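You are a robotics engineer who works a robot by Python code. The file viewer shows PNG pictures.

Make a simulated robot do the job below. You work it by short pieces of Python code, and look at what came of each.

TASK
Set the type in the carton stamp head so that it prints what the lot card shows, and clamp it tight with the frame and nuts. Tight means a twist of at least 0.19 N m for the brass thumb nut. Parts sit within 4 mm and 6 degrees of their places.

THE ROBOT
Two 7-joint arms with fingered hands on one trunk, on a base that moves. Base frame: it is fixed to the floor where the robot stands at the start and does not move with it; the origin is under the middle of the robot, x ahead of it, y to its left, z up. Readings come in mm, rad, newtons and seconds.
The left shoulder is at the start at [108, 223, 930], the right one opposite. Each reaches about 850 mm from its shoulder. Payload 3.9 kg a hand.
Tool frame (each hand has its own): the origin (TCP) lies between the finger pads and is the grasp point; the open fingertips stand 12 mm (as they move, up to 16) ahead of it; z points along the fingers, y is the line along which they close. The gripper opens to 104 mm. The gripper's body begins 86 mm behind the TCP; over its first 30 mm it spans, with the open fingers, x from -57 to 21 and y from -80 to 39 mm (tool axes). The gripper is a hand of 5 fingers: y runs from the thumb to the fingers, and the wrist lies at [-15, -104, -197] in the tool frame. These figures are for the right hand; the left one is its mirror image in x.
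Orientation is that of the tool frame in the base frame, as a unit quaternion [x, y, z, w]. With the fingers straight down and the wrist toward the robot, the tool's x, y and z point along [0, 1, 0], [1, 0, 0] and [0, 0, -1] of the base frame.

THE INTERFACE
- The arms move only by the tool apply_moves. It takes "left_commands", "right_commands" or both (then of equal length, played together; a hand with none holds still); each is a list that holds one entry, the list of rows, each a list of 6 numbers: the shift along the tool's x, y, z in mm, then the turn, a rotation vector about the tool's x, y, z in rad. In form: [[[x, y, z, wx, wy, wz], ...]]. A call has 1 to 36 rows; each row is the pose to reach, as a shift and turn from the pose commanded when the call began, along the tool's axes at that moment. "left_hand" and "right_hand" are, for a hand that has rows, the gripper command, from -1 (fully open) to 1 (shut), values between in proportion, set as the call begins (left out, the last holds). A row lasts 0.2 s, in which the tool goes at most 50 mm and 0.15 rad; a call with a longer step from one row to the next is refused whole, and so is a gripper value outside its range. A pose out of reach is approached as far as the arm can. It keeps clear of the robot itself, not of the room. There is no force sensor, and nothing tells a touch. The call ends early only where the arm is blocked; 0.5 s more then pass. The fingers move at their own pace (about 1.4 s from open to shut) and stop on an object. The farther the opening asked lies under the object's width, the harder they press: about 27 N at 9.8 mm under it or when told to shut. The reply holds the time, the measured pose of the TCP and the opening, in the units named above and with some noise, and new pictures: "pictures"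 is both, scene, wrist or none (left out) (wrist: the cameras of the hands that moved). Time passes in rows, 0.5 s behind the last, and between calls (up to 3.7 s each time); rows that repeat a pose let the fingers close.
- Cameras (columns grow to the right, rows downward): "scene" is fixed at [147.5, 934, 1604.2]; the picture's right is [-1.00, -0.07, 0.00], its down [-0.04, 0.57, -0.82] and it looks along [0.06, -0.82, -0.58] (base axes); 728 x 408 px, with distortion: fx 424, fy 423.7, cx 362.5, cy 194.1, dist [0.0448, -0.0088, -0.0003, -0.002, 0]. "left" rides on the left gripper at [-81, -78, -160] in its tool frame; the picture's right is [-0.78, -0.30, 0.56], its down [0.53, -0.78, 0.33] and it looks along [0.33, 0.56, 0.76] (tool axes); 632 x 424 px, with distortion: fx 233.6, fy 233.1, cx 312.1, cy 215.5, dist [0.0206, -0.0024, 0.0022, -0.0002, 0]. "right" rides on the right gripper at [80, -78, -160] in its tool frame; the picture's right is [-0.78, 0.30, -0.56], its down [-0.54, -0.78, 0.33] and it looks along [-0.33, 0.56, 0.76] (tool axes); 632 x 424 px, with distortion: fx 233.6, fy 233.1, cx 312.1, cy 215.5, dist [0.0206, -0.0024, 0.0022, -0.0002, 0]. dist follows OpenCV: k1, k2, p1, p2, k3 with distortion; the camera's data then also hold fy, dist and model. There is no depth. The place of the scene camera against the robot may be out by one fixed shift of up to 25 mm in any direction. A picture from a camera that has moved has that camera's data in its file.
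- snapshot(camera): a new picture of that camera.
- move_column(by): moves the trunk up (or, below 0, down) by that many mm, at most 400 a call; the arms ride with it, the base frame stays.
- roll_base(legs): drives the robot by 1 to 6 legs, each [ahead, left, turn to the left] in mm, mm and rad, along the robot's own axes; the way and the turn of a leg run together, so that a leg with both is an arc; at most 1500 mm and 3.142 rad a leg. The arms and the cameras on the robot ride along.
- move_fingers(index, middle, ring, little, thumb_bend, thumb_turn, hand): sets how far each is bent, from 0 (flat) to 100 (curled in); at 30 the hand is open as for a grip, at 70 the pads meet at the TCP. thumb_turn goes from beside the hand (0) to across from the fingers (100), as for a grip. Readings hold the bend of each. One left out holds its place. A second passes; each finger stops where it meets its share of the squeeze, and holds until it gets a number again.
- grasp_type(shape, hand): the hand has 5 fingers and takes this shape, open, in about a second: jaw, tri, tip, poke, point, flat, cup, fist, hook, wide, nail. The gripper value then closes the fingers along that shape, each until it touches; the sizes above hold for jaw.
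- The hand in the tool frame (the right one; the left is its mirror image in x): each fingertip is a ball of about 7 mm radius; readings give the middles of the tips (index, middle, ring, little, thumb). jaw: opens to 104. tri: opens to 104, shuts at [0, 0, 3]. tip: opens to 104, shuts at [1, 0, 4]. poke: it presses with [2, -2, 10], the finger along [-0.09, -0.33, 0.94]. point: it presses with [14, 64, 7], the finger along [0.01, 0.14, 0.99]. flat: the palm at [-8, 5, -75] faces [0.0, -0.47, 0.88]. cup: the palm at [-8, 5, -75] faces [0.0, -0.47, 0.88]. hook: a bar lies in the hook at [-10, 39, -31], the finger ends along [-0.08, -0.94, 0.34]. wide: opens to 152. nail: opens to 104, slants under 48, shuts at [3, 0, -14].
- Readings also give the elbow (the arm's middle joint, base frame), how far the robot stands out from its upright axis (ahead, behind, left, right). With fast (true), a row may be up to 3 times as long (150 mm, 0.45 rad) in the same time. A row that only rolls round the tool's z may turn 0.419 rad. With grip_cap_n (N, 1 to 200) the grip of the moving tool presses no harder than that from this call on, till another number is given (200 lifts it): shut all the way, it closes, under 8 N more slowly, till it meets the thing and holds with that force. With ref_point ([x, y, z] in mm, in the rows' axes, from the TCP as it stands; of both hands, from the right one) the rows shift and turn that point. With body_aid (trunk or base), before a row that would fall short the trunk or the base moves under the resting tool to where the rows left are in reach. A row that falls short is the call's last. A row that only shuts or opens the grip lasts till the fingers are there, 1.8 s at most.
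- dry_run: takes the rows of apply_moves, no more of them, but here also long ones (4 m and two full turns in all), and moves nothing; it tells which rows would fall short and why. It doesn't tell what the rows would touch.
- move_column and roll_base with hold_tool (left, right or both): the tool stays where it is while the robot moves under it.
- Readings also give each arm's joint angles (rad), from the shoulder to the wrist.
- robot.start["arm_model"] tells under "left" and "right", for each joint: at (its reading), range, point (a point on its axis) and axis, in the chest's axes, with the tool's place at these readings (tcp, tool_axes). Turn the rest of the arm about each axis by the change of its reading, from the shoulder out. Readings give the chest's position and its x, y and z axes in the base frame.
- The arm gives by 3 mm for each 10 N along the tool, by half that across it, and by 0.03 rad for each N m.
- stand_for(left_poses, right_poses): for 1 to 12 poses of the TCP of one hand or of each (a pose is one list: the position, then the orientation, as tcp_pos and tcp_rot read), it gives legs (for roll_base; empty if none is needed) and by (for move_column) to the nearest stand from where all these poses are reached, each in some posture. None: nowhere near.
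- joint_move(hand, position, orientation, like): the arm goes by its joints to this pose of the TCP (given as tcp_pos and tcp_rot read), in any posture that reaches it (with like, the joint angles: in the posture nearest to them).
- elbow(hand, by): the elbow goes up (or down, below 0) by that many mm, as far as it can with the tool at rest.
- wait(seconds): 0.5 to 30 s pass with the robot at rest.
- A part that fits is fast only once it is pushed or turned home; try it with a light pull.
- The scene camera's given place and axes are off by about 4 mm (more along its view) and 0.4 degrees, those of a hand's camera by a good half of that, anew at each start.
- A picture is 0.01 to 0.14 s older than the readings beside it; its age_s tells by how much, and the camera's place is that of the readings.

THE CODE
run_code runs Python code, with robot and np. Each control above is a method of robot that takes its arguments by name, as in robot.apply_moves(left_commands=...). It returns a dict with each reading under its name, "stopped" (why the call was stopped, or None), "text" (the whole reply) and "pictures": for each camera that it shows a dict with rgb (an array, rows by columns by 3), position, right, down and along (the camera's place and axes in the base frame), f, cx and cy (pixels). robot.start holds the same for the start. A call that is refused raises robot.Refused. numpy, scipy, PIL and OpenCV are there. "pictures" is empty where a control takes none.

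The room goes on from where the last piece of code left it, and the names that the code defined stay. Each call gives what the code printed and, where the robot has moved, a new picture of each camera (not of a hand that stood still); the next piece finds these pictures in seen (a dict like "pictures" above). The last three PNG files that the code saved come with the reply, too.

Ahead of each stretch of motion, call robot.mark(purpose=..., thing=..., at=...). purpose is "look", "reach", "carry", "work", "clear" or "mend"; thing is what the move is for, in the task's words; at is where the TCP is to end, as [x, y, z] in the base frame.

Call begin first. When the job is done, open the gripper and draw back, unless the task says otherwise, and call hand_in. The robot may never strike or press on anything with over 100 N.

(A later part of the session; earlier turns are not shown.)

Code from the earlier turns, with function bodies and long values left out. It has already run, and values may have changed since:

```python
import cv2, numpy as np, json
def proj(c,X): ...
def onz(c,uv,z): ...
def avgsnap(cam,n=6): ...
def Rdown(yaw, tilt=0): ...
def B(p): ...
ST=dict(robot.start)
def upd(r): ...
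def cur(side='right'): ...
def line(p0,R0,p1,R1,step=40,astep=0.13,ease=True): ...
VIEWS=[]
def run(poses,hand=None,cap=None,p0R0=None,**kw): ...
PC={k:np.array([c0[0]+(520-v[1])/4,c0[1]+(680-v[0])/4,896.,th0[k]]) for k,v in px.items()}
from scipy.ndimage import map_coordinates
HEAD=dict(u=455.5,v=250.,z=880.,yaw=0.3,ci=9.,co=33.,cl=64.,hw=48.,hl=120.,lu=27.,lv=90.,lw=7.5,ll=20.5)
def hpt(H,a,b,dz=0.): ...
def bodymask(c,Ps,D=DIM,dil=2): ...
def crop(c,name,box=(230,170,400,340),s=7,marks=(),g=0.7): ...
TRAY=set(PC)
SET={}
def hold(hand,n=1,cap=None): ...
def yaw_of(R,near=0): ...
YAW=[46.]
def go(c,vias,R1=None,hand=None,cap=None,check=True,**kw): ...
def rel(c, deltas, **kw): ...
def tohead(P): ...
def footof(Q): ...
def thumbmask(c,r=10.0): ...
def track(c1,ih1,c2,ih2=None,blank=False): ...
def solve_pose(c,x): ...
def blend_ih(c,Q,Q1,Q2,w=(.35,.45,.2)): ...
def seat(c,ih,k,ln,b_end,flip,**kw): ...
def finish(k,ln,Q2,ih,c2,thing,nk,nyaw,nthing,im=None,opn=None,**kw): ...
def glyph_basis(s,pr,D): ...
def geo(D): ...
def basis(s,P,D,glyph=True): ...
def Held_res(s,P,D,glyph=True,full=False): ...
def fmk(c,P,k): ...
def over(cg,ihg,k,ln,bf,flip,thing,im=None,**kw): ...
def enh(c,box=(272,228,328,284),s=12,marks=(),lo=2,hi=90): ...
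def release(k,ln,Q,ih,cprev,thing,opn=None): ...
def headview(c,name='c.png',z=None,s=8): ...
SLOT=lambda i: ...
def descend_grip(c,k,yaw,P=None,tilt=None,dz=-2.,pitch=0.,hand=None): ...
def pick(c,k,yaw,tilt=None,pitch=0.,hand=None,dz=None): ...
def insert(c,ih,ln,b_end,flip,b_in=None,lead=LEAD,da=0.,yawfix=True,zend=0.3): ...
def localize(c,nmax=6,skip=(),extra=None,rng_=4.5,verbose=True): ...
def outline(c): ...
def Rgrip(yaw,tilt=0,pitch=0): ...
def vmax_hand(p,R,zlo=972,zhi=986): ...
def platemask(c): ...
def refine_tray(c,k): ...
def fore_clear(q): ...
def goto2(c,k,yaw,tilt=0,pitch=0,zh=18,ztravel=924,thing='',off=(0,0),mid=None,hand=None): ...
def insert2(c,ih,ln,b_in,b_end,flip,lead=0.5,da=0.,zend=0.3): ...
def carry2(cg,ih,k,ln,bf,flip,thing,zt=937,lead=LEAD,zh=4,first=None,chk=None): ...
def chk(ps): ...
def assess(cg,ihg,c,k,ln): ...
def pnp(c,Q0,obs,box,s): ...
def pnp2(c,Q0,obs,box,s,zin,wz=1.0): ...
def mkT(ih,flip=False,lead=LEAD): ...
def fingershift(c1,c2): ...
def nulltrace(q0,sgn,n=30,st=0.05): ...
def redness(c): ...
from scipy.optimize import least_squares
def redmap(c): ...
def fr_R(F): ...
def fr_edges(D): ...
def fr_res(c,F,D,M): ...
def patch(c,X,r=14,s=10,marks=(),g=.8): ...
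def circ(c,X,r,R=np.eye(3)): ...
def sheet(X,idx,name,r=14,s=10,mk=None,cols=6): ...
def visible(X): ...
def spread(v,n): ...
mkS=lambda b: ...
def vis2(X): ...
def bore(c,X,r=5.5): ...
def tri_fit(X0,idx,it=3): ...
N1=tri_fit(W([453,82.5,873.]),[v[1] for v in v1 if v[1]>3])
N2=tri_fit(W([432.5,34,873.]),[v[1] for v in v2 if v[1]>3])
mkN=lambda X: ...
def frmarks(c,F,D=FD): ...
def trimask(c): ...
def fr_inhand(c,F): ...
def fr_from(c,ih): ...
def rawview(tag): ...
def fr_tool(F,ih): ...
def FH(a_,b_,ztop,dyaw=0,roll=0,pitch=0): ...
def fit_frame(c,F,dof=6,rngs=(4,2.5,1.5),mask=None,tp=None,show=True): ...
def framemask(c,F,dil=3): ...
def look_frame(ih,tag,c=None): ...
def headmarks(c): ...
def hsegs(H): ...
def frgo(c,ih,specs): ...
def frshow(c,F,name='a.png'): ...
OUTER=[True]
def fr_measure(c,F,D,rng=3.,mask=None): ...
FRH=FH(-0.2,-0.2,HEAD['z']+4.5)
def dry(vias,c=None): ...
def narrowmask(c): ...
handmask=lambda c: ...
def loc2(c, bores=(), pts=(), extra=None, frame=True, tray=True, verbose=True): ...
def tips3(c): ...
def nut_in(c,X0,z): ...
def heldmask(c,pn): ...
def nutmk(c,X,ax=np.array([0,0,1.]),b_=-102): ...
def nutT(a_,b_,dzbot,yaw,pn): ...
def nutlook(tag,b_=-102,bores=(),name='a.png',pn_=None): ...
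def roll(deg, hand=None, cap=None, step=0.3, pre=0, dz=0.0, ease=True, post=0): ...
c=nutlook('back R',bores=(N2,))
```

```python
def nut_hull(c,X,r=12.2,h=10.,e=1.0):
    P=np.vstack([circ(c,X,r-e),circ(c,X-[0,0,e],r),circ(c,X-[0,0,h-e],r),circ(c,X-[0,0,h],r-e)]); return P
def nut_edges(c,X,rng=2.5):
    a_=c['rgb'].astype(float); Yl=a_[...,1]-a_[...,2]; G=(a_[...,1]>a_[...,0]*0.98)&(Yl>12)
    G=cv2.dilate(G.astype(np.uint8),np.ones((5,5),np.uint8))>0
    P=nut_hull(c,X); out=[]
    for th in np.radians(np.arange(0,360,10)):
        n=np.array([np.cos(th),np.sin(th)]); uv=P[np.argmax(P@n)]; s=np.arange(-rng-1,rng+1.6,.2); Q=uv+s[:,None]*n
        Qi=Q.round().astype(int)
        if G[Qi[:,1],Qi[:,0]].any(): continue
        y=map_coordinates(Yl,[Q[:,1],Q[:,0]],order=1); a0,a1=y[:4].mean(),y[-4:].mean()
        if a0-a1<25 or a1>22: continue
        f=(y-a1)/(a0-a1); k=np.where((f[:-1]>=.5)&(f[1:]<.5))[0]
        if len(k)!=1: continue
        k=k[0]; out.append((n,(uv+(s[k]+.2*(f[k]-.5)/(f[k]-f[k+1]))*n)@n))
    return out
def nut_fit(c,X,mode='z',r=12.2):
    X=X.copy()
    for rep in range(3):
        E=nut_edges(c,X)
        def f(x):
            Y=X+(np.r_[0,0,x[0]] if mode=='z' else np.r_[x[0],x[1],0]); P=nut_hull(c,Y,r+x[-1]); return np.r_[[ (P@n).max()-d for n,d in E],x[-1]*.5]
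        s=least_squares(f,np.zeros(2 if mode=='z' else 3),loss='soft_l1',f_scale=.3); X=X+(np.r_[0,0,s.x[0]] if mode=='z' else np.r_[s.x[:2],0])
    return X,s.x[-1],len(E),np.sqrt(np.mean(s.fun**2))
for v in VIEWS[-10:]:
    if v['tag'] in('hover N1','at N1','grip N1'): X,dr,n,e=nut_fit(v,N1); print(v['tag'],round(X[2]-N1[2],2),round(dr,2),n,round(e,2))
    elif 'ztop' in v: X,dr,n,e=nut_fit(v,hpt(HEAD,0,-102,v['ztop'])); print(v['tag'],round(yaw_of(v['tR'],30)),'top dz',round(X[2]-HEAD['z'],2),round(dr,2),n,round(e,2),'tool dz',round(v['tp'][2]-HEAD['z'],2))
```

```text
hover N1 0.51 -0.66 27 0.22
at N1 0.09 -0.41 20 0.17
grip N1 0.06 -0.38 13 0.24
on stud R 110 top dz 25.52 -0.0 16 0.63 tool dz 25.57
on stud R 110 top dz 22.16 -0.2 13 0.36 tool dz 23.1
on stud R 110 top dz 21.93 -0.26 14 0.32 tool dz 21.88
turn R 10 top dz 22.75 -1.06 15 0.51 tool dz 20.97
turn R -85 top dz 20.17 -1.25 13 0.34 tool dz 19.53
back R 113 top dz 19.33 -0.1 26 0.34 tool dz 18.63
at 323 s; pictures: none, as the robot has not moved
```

```python
roll(-198,hand=1,cap=15,pre=1,step=0.36,dz=-2.1)
c=nutlook('turn R',bores=(),name='b.png')
roll(198,hand=0.34,pre=1,step=0.4)
c=nutlook('back R',bores=(N2,))
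X,dr,n,e=nut_fit(c,hpt(HEAD,0,-102,17)); print('top dz',round(X[2]-HEAD['z'],2),round(dr,2),n,round(e,2),'tool dz',round(c['tp'][2]-HEAD['z'],2))
```

```text
t 326.5 13 rows B [460.2 145.  896.1] yaw -85.1 gap 15.9 q [2.831, 0.724, -2.084, 2.075, 1.939, -2.012, 2.688] None
loc2 pts 0 frame 15 head 3 rms 0.74 x [ 0.6 -1.6  1.3 -0.9 -0.4  2.6] tool [462.07 144.29 896.06] yaw -84.71 z axis [-0.002 -0.005 -1.   ] read [460.2 145.  896.1]
held at [   1.53 -103.29] top dz 17.76 bore px [309.04 256.45] | on axis: top dz 19.72 miss px 1.06 [[8.3, 12.7, 3.6], [-8.9, 15.1, 3.1]] [0.8, -17.0, 3.1]
t 330.3 11 rows B [461.9 145.7 895.5] yaw 113.2 gap 34.0 q [2.334, 1.192, -1.557, 1.794, 2.424, -1.634, -1.079] None
loc2 pts 1 frame 4 head 3 rms 0.83 x [ 0.3  0.3  0.2  0.1 -0.4  5.5] tool [460.22 145.81 895.63] yaw 113.51 z axis [-0.001  0.013 -1.   ] read [461.9 145.7 895.5]
held at [  -0.13 -101.19] top dz 17.34 bore px [305.51 258.43] | on axis: top dz 14.64 miss px 1.53 [[9.8, 24.9, 3.7], [-9.7, 24.2, 4.2]] [-0.4, -25.8, 3.3]
top dz 17.0 0.0 0 0.0 tool dz 18.05
at 330 s; pictures: scene, b.png, a.png
```

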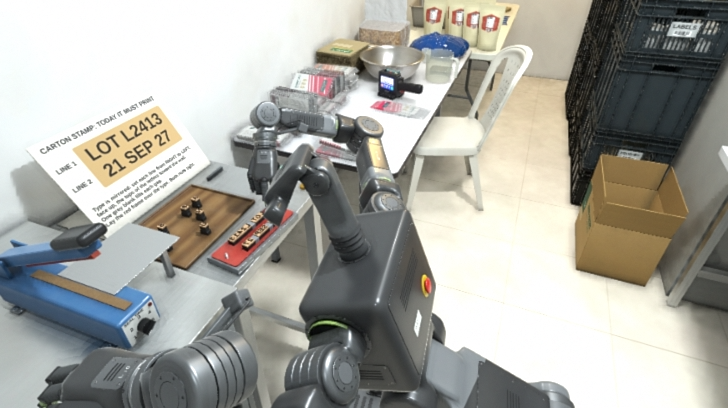

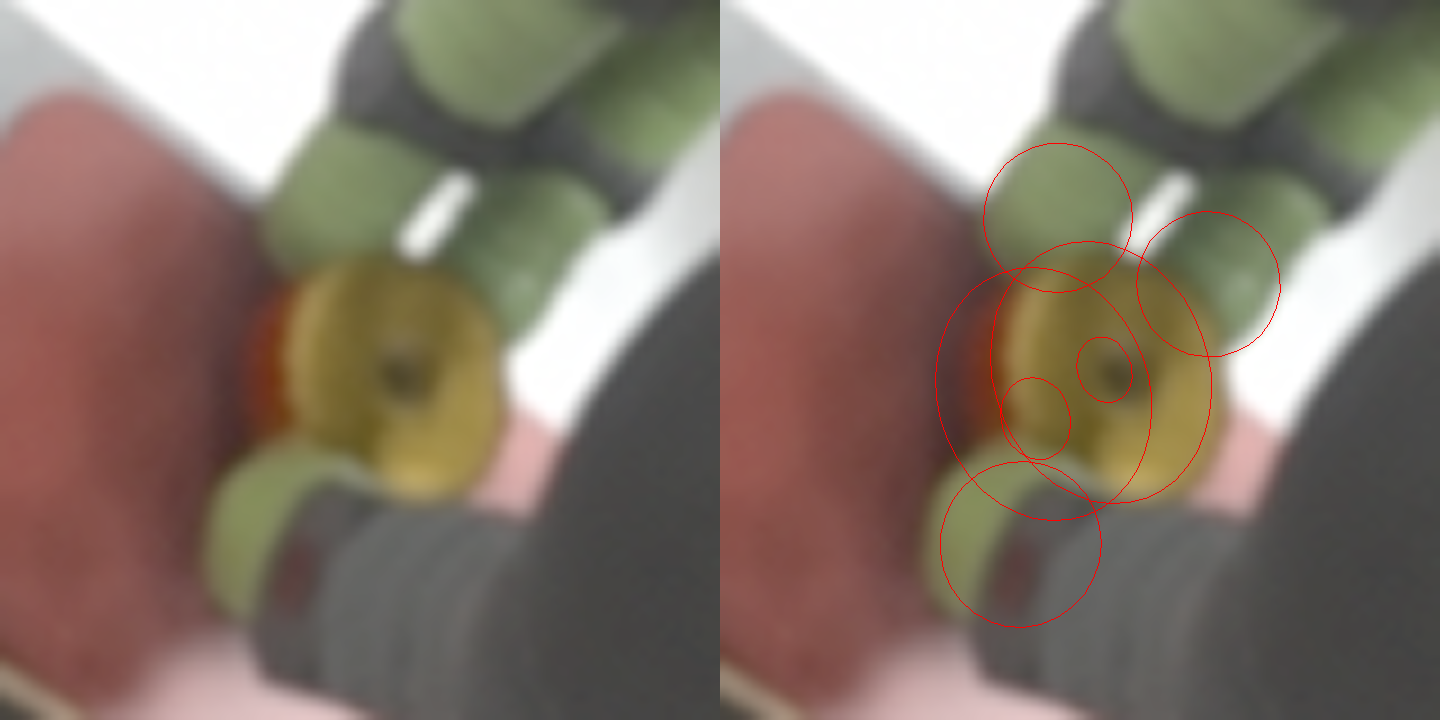

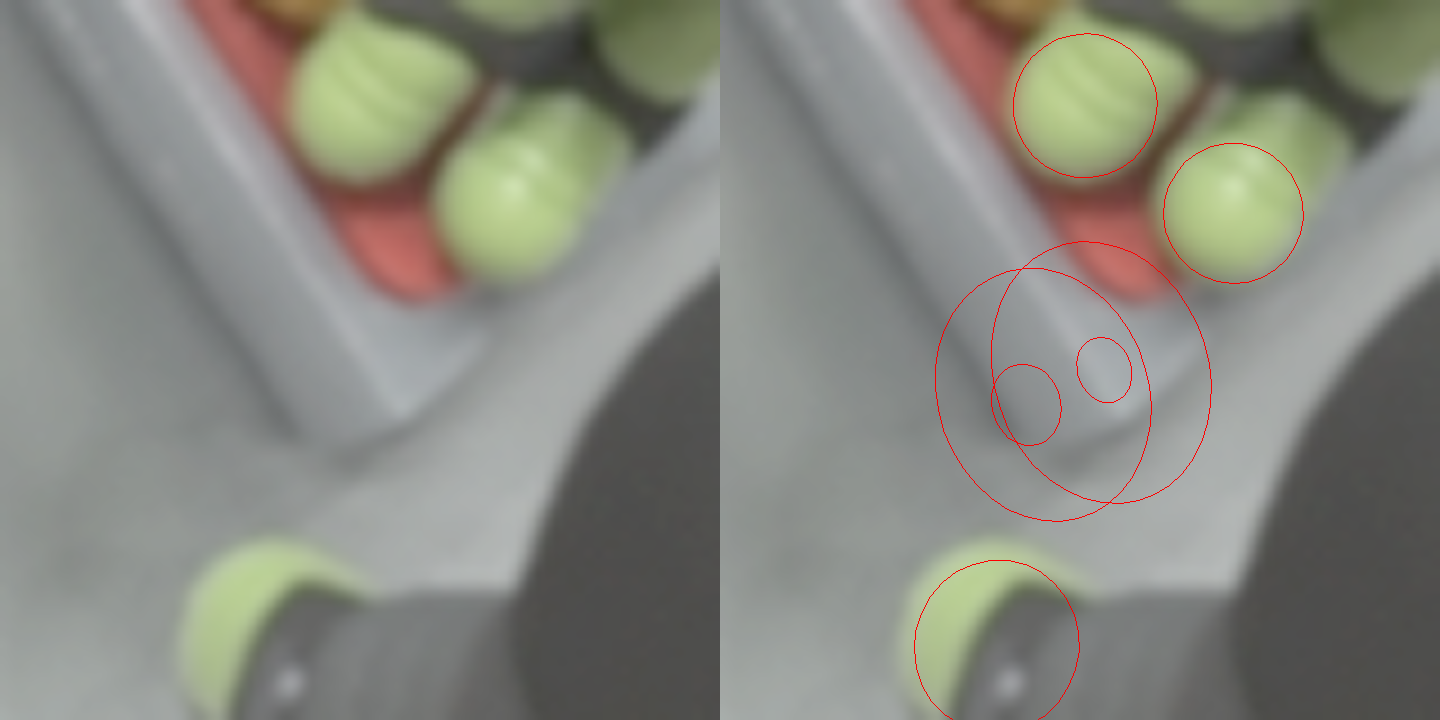

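```python
c=rawview('moved'); 
crop(c,'a.png',box=(100,60,480,400),s=4,marks=headmarks(c)+tips3(c))
s=avgsnap('scene',4); crop(s,'b.png',box=(140,150,340,310),s=7,g=.9)
cb=[v for v in VIEWS if v['tag']=='turn R'][-1]
crop(cb,'c.png',box=(100,100,480,424),s=4,marks=headmarks(cb)+frmarks(cb,FRH)); print(B(c['tp']),B(c['tR'][:,2]))
```

```text
[460.583 145.219 895.388] [-0.001  0.013 -1.   ]
at 330 s; pictures: a.png, b.png, c.png
```

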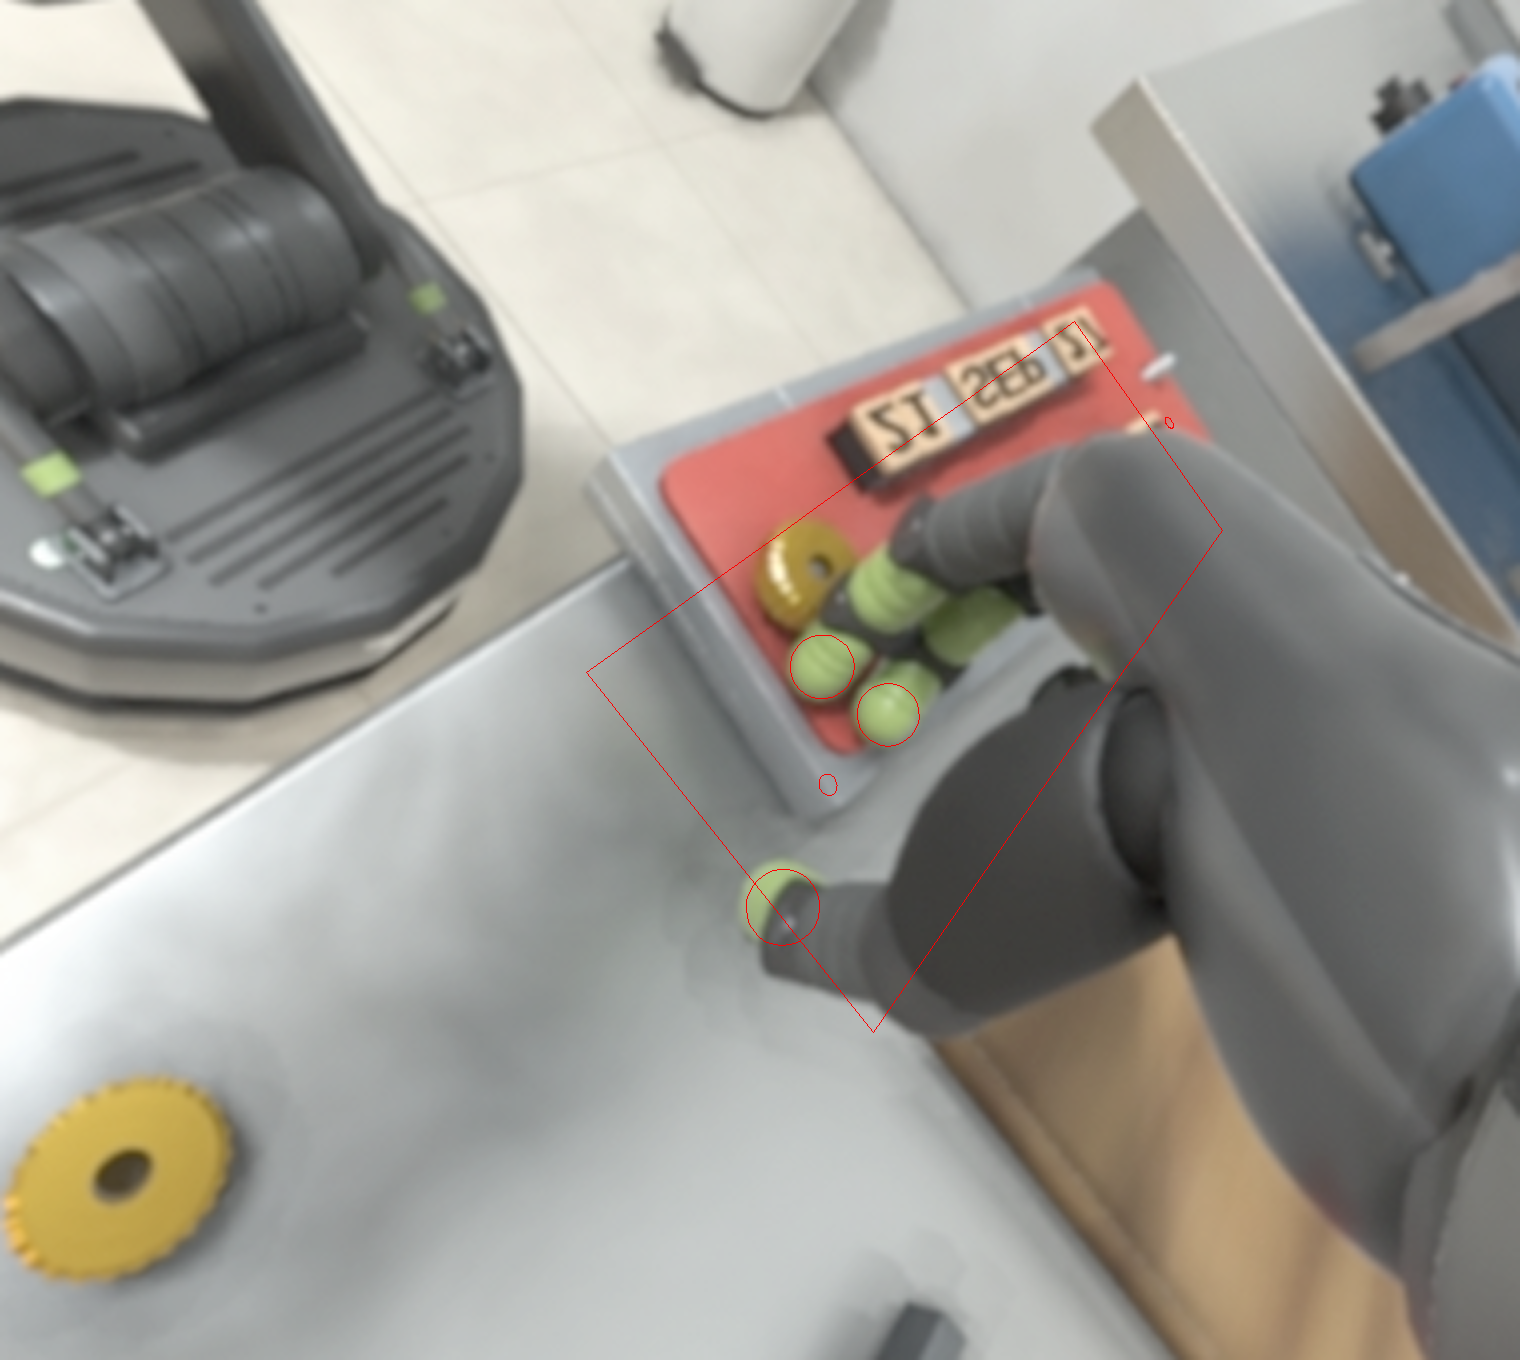

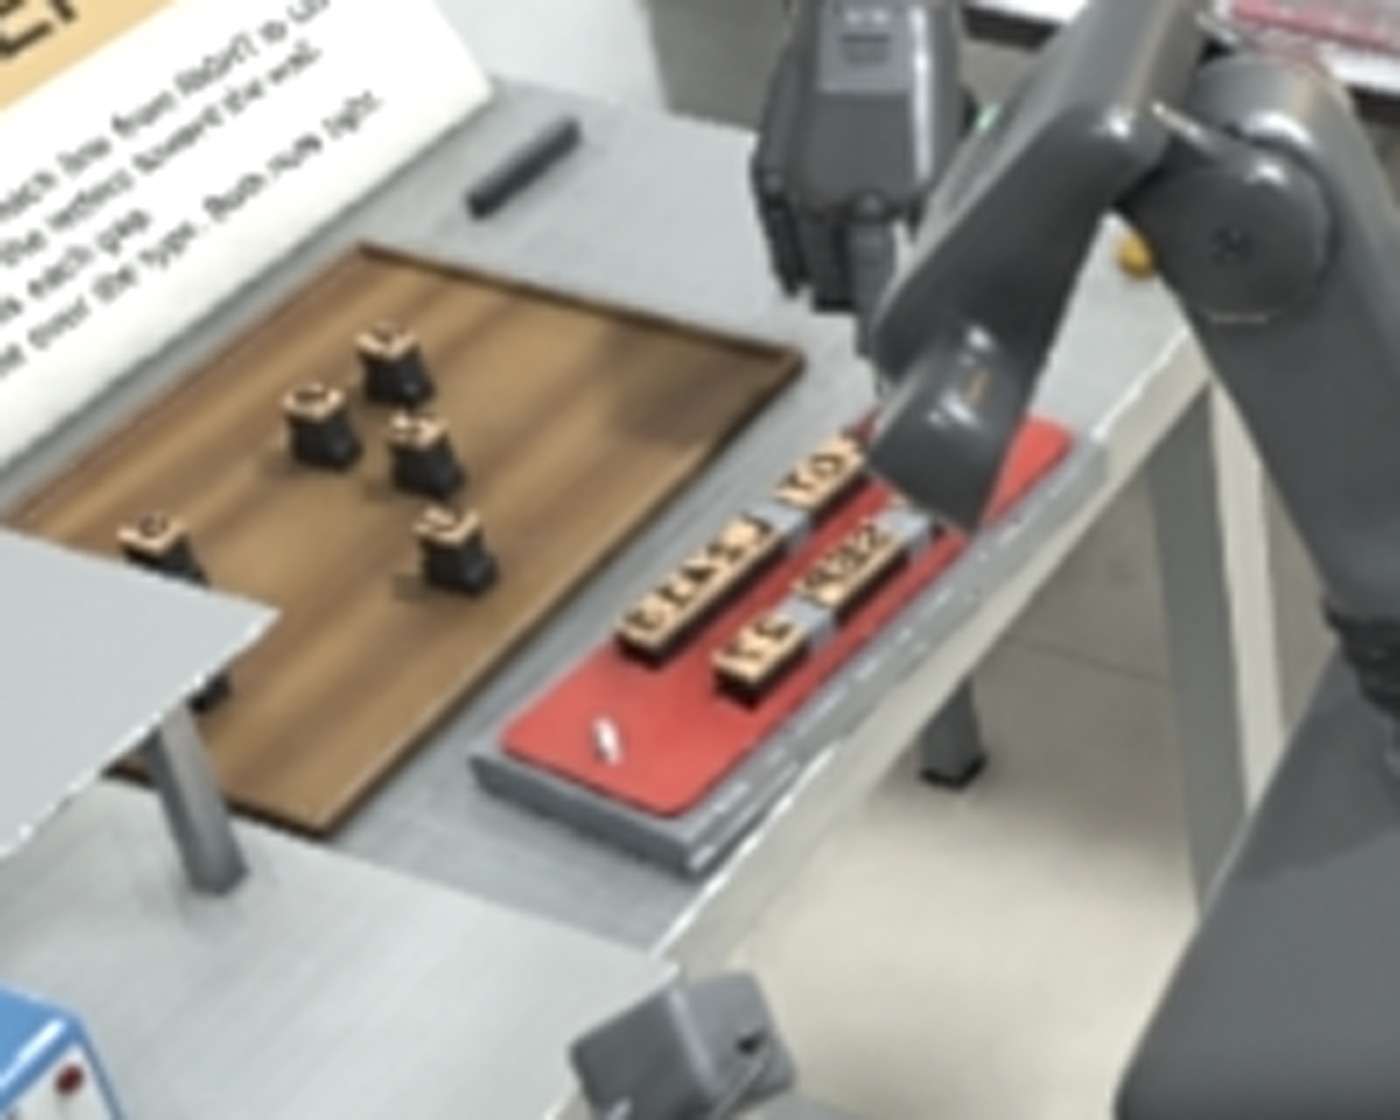

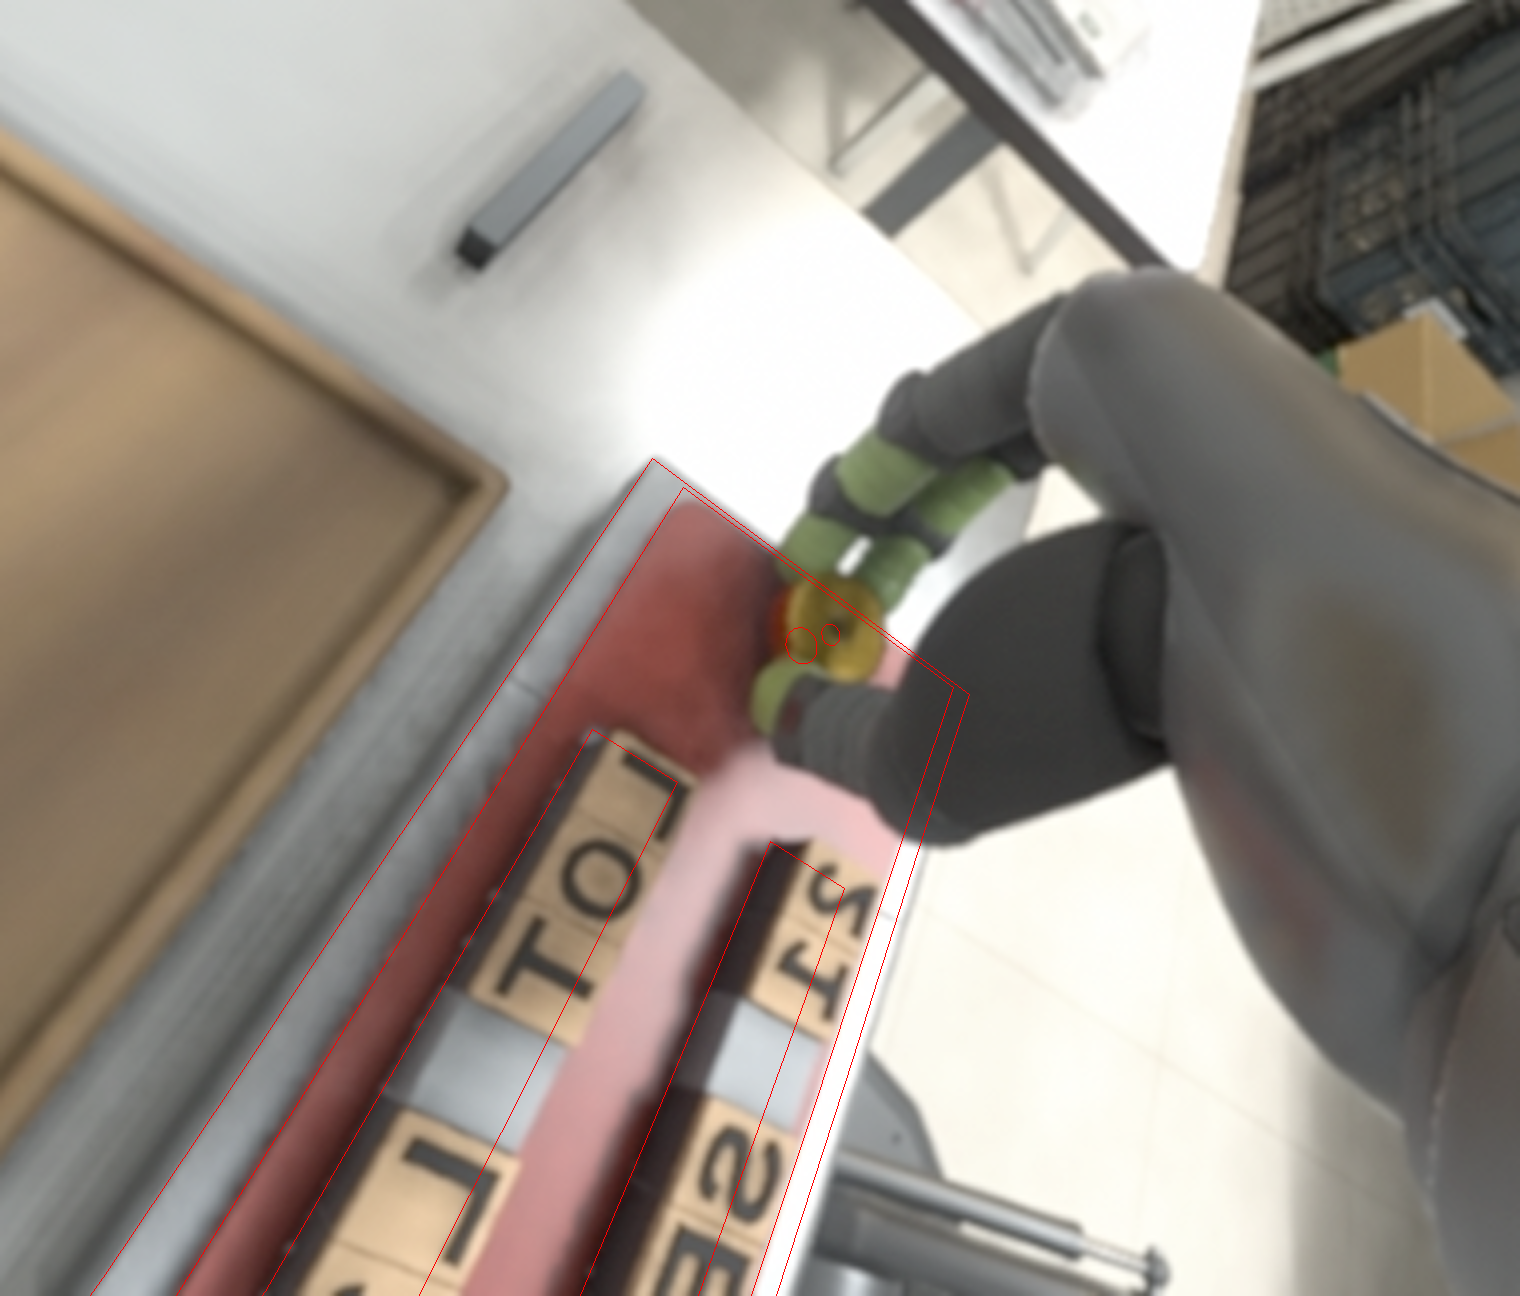

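```python
c=loc2(c,bores=(N2,),frame=False,tray=False) if False else c
HEAD0=dict(HEAD); SET0={k:v.copy() for k,v in SET.items()}; SETH={k:np.r_[tohead(v),v[2],v[3]-HEAD['yaw']] for k,v in SET.items()}
def sethead(u,v,yaw):
    global FRH
    HEAD.update(u=float(u),v=float(v),yaw=float(yaw))
    for k,s in SETH.items(): SET[k]=np.r_[B(hpt(HEAD,s[0],s[1]))[:2],s[2],s[3]+yaw]
    FRH=FH(FOFF[0],FOFF[1],HEAD['z']+FOFF[2])
FOFF=[-0.2,-0.2,4.5]
pr=B(np.array(onz(c,np.array([100+820/4,60+567/4]),HEAD['z']+18)).ravel()); pl=B(np.array(onz(c,np.array([100+1172/4,60+360/4]),HEAD['z']+16.5)).ravel())
print(pr,pl,np.linalg.norm((pl-pr)[:2])); d=pl-pr; yw=np.degrees(np.arctan2(-d[0],d[1])); ctr=pr[:2]+102*d[:2]/np.linalg.norm(d[:2]); print(ctr,yw)
sethead(*ctr,yw)
OUTER[0]=True
F=fit_frame(c,FRH,4,rngs=(6,3,1.5),mask=narrowmask(c)|bodymask(c,list(SET.values()),dil=1)); 
F6=fit_frame(c,F,6,rngs=(2,1.5),mask=narrowmask(c)|bodymask(c,list(SET.values()),dil=1))
print('N2 check',bore(c,N2)-proj(c,N2))
crop(c,'a.png',box=(220,100,440,300),s=6,marks=headmarks(c)+frmarks(c,F)); None
```

```text
[424.77  178.226 895.583] [444.692 378.052 894.083] 200.81699923913482
[434.889 279.723] -5.693381855427447
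frame [434.48 278.02 882.66 -95.22   0.     0.  ] t,bias [1.1  0.05] n 40 rms 0.14 sd [0.1  0.47 0.38 0.06]
frame [429.17 308.32 854.2  -97.24   0.7    7.3 ] t,bias [1.1  0.05] n 45 rms 0.06 sd [1.42 7.51 7.05 0.53 0.71 1.9 ]
N2 check [-1.268  0.249]
at 330 s; pictures: a.png
```

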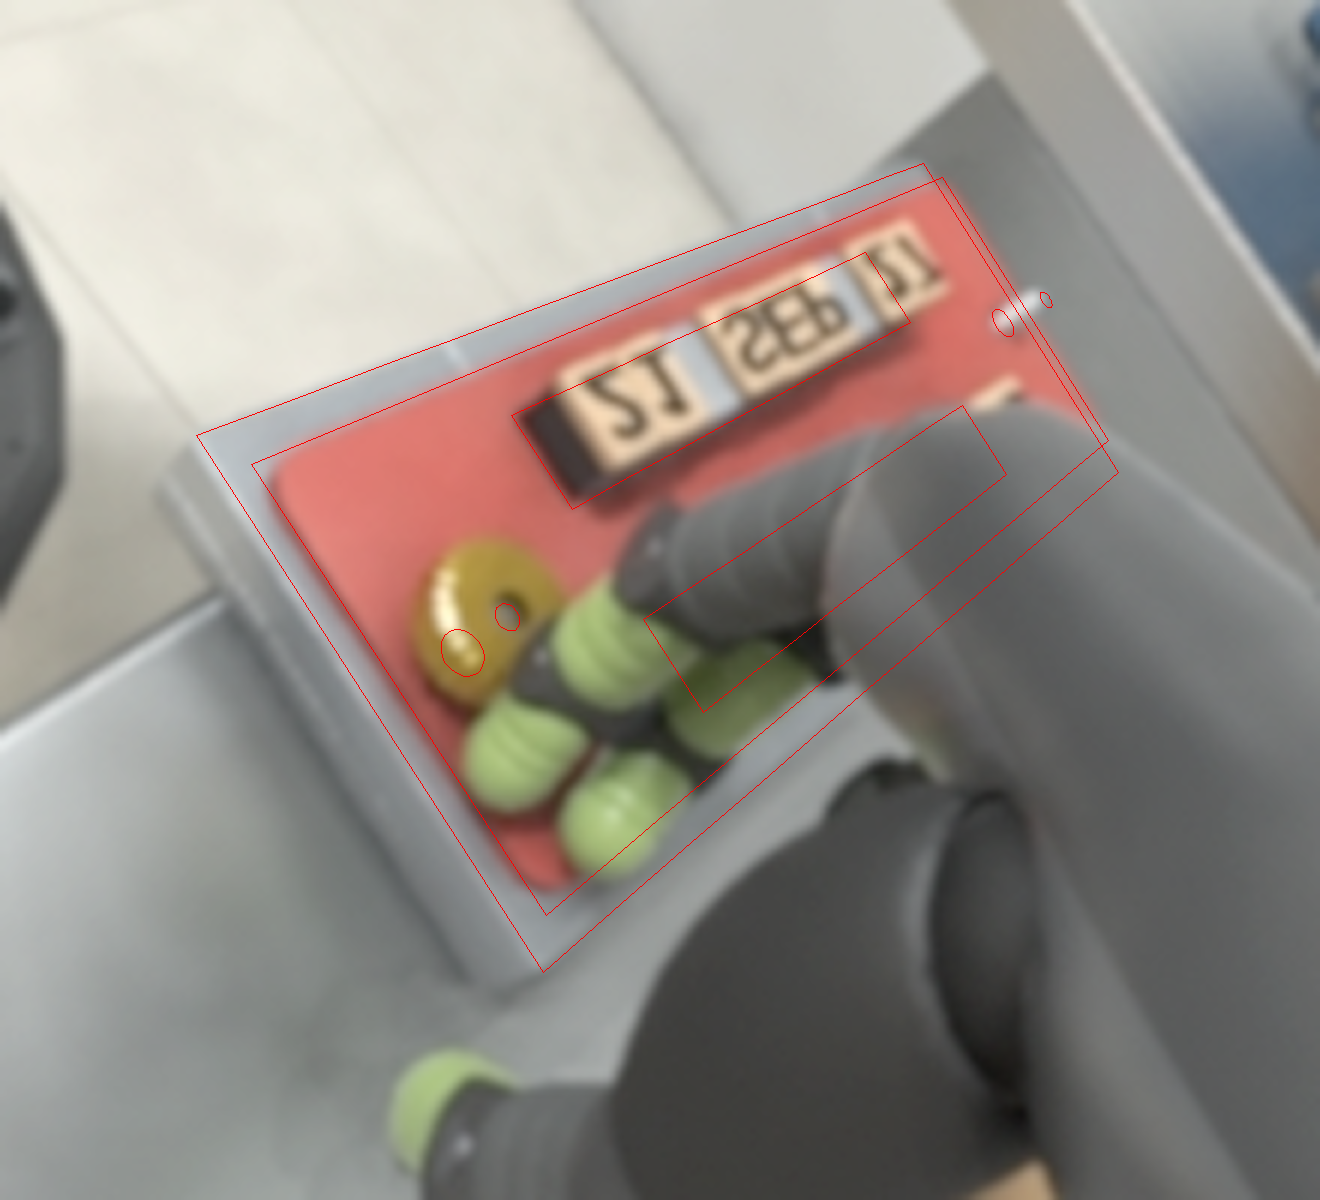

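```python
sethead(434.7,278.3,-5.3); FOFF[2]=4.8; sethead(434.7,278.3,-5.3)
robot.mark(purpose='mend',thing='stamp head',at=list(map(float,hpt(HEAD,0,0,-2))))
rel(c,[(0,0,5),(0.5,-0.5,14),(1,-1,26)])
c=rawview('lifted'); s0=B(c['tp'])
go(c,[(HEAD['u'],HEAD['v'],921,HEAD['yaw']+8),(HEAD['u']+0.5,HEAD['v'],901,HEAD['yaw'])],blend=[(25,8)],hand=-1)
c=rawview('hover head'); print(ST['right_fingertips'])
F=fit_frame(c,FRH,4,rngs=(6,3,1.5),mask=trimask(c)|bodymask(c,list(SET.values()),dil=1))
crop(c,'a.png',box=(60,20,480,400),s=3.5,marks=headmarks(c)+frmarks(c,F)+tips3(c)+[fmk(c,PC[k],k) for k in TRAY]); None
```

```text
t 331.4 B [461.8 145.2 921.5] err [0.2 1.  0.1] rot err deg [-0.48  0.29 -0.04] gap 34.3 tips [9.6, 23.6, 3.6] [-0.4, -25.8, 3.3] q [2.365, 1.159, -1.522, 1.744, 2.447, -1.691, -1.042] stopped None
t 336.6 B [434.5 276.5 899.7] err [-0.7 -1.8 -1.3] rot err deg [-0.02  0.16  0.04] gap 95.2 tips [9.1, 59.4, 3.3] [0.7, -60.0, 0.7] q [2.648, 0.742, -1.627, 2.34, 1.63, -1.656, 1.768] stopped None
20 rows
[[9.1, 59.4, 3.3], [-8.4, 58.9, 4.6], [-25.2, -6.8, -55.9], [-36.3, -8.3, -61.8], [0.7, -60.0, 0.7]]
frame [435.41 279.21 883.22 -95.52   0.     0.  ] t,bias [1.07 0.04] n 33 rms 0.05 sd [0.11 0.05 0.19 0.04]
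at 339 s; pictures: scene, right, a.png
```

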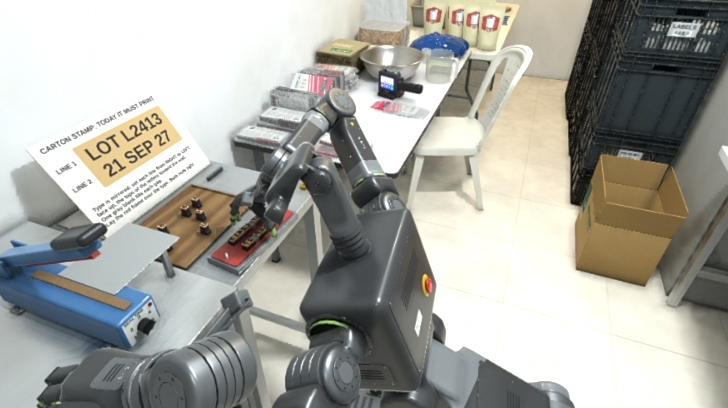

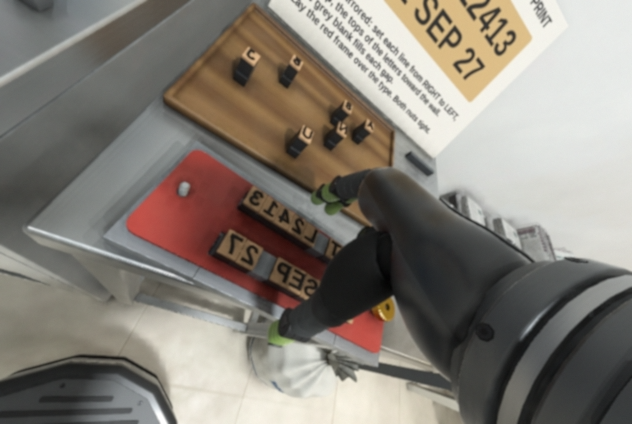

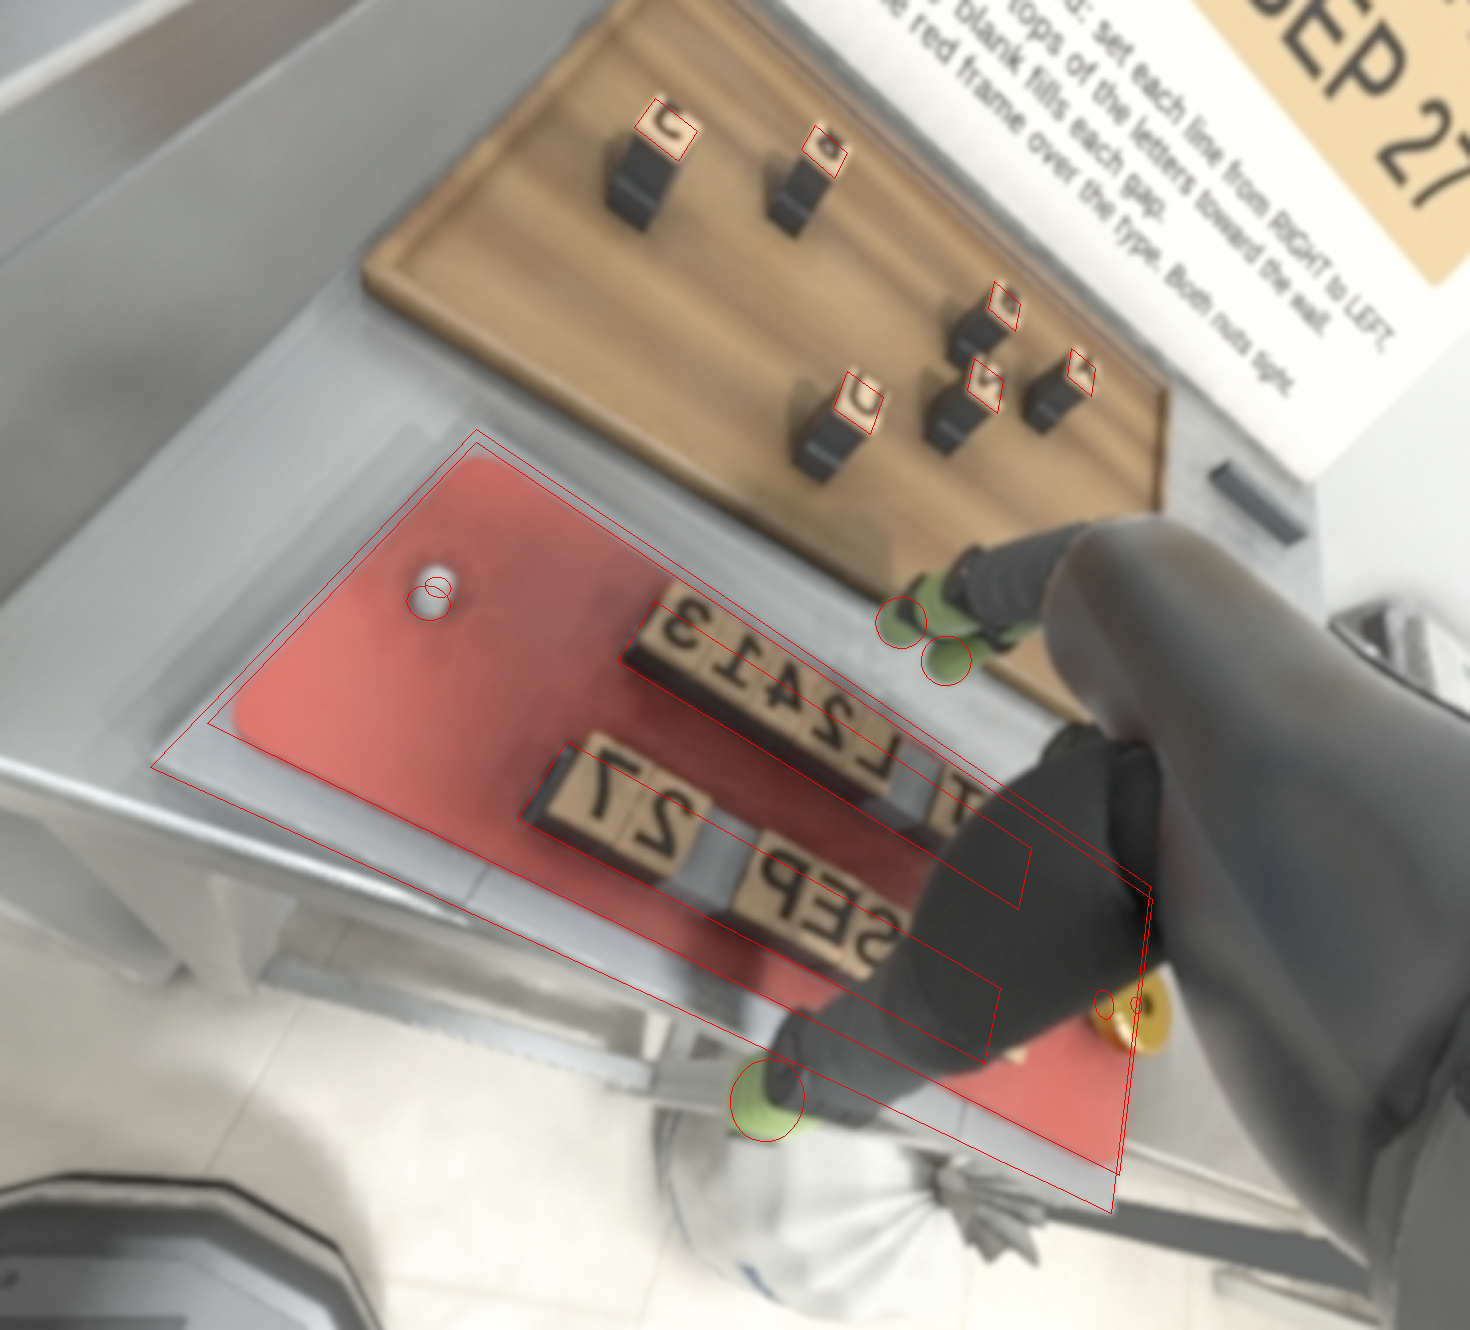

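```python
sethead(F[0]+0.2,F[1]+0.2,F[3]+90); dz0=F[2]-(HEAD['z']+4.8)
Rg=Rdown(HEAD['yaw']); g=hpt(HEAD,-1.0,0,-3.0+dz0)
d=g-c['tp']; hz=np.r_[d[:2],0]; vz=np.r_[0,0,d[2]]
run([(c['tp']+hz+.2*vz,Rg),(c['tp']+hz+.5*vz,Rg),(c['tp']+hz+.8*vz,Rg),(g,Rg)],p0R0=(c['tp'],c['tR'])); YAW[0]=HEAD['yaw']
def headfit(c,mask=None,rngs=(6,3,1.5)):
    m=(trimask(c) if abs(c['tips'][0][1])>35 else narrowmask(c))|bodymask(c,list(SET.values()),dil=1)
    return fit_frame(c,FRH,4,rngs=rngs,mask=m if mask is None else m|mask)
ca=rawview('at head'); Fa=headfit(ca); print(fr_inhand(ca,Fa)[0].round(2),ST['right_fingertips'])
assert abs(fr_inhand(ca,Fa)[0][2]+7.8)<1.5
hold(1,1,cap=20)
cg=rawview('grip head'); Fg=headfit(cg); print(fr_inhand(cg,Fg)[0].round(2),ST['right_fingertips'])
crop(cg,'a.png',box=(60,60,480,400),s=3.5,marks=frmarks(cg,Fg)+tips3(cg)); None
```

```text
t 342.2 B [434.4 280.1 873.8] err [-0.2  0.6 -1.6] rot err deg [-0.02  0.16  0.27] gap 95.2 tips [9.1, 59.4, 3.3] [0.7, -60.0, 0.7] q [2.609, 0.73, -1.677, 2.389, 1.56, -1.62, 1.831] stopped None
frame [434.82 278.93 882.36 -95.65   0.     0.  ] t,bias [1.11 0.05] n 36 rms 0.08 sd [0.12 0.05 0.2  0.03]
[-0.35  0.68 -8.33] [[9.1, 59.4, 3.3], [-8.4, 58.9, 4.6], [-25.2, -6.8, -55.9], [-36.3, -8.3, -61.8], [0.7, -60.0, 0.7]]
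t 345.9 B [433.9 280.  873.6] err [-0.5 -0.2 -0.2] rot err deg [-0.09  0.07  0.  ] gap 87.0 tips [8.6, 52.9, 2.5] [-0.3, -53.4, 2.0] q [2.609, 0.73, -1.677, 2.391, 1.562, -1.621, 1.833] stopped None
frame [435.75 279.5  882.92 -95.56   0.     0.  ] t,bias [1.04 0.03] n 31 rms 0.07 sd [0.12 0.05 0.2  0.03]
[-0.36  1.27 -8.6 ] [[8.6, 52.9, 2.5], [-8.4, 53.3, 3.9], [-25.5, -6.6, -58.4], [-36.1, -7.5, -64.4], [-0.3, -53.4, 2.0]]
at 346 s; pictures: scene, right, a.png
```

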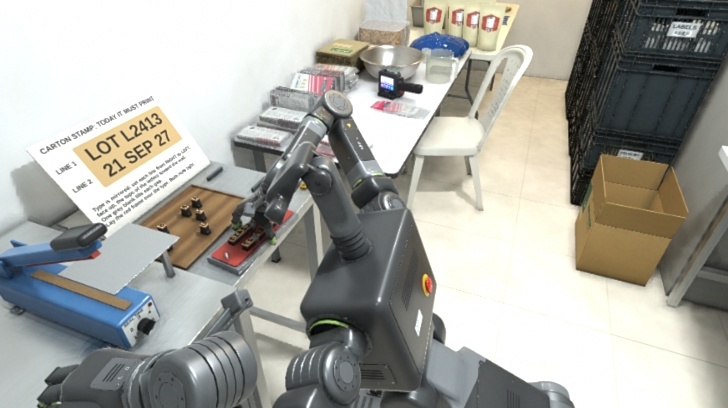

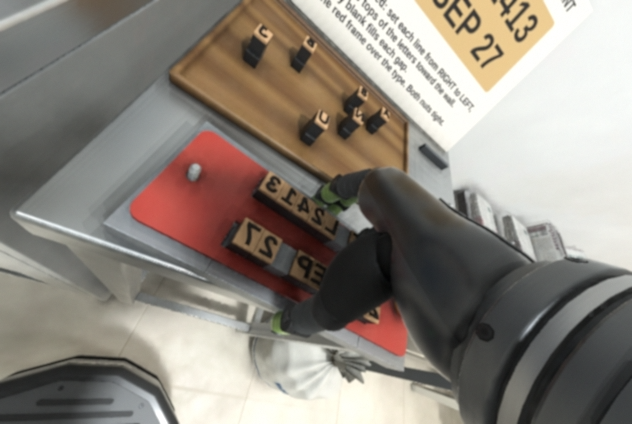

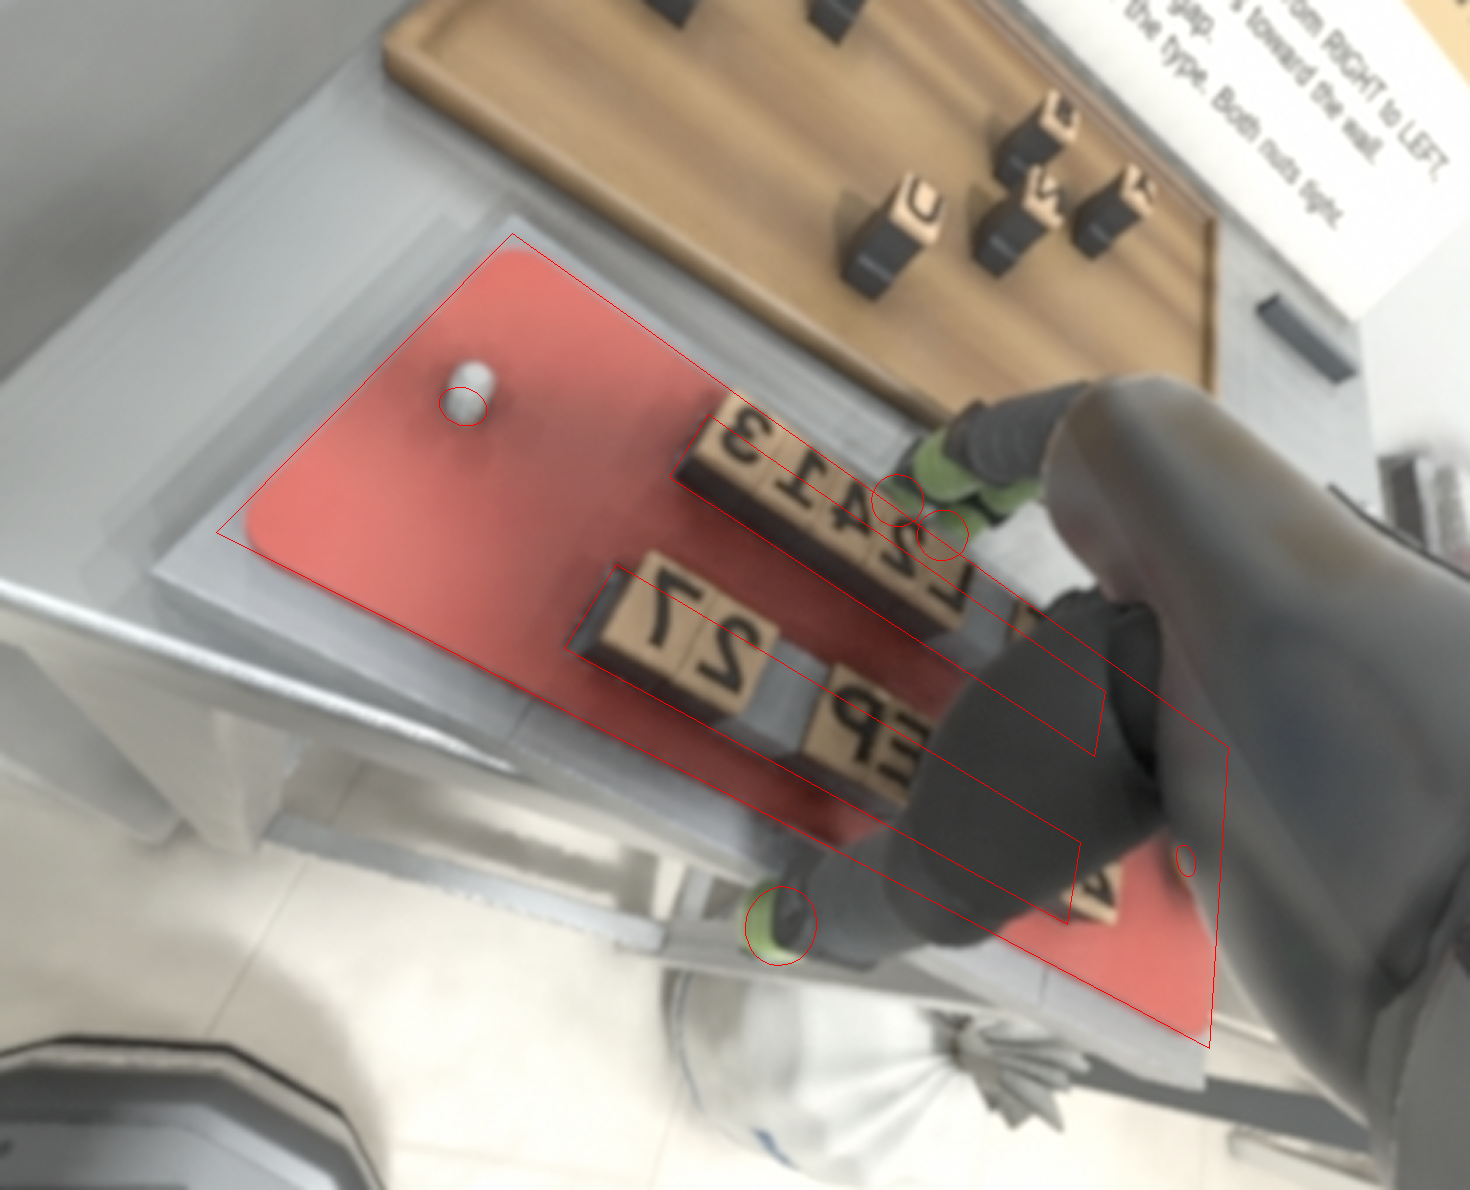

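```python
ihh=fr_inhand(cg,Fg); Ft=np.r_[455.0,247.0,Fg[2],0.3-90,0,0]; tp_,tR_=fr_tool(Ft,ihh)
robot.mark(purpose='mend',thing='stamp head',at=list(map(float,tp_)))
run(line(cg['tp'],cg['tR'],tp_,tR_,step=9),p0R0=(cg['tp'],cg['tR'])); YAW[0]=0.3
sethead(455.2,247.2,0.3)
c=rawview('head back'); F=headfit(c); print(fr_inhand(c,F)[0].round(2),ST['right_fingertips'],B(tp_).round(2),B(c['tp']).round(2),B(c['tR'][:,2]).round(4),B(tR_[:,2]).round(4))
crop(c,'a.png',box=(60,60,480,400),s=3.5,marks=frmarks(c,F)+tips3(c)); None
```

```text
t 347.6 B [452.5 248.4 873.7] err [-1.2  1.1 -0.6] rot err deg [-0.02 -0.04 -0.55] gap 87.4 tips [8.6, 52.9, 2.5] [2.1, -53.3, 3.6] q [2.578, 0.897, -1.681, 2.393, 1.504, -1.573, 1.595] stopped None
frame [453.85 249.26 880.94 -91.58   0.     0.  ] t,bias [1.26 0.11] n 37 rms 0.13 sd [0.13 0.05 0.19 0.03]
[ 1.37  1.08 -7.92] [[8.6, 52.9, 2.5], [-8.4, 53.3, 3.9], [-24.6, -4.7, -65.2], [-36.7, -6.1, -69.8], [2.1, -53.3, 3.6]] [453.72 247.32 874.31] [452.76 247.87 873.03] [-0.002 -0.004 -1.   ] [-0.001 -0.004 -1.   ]
at 348 s; pictures: scene, right, a.png
```

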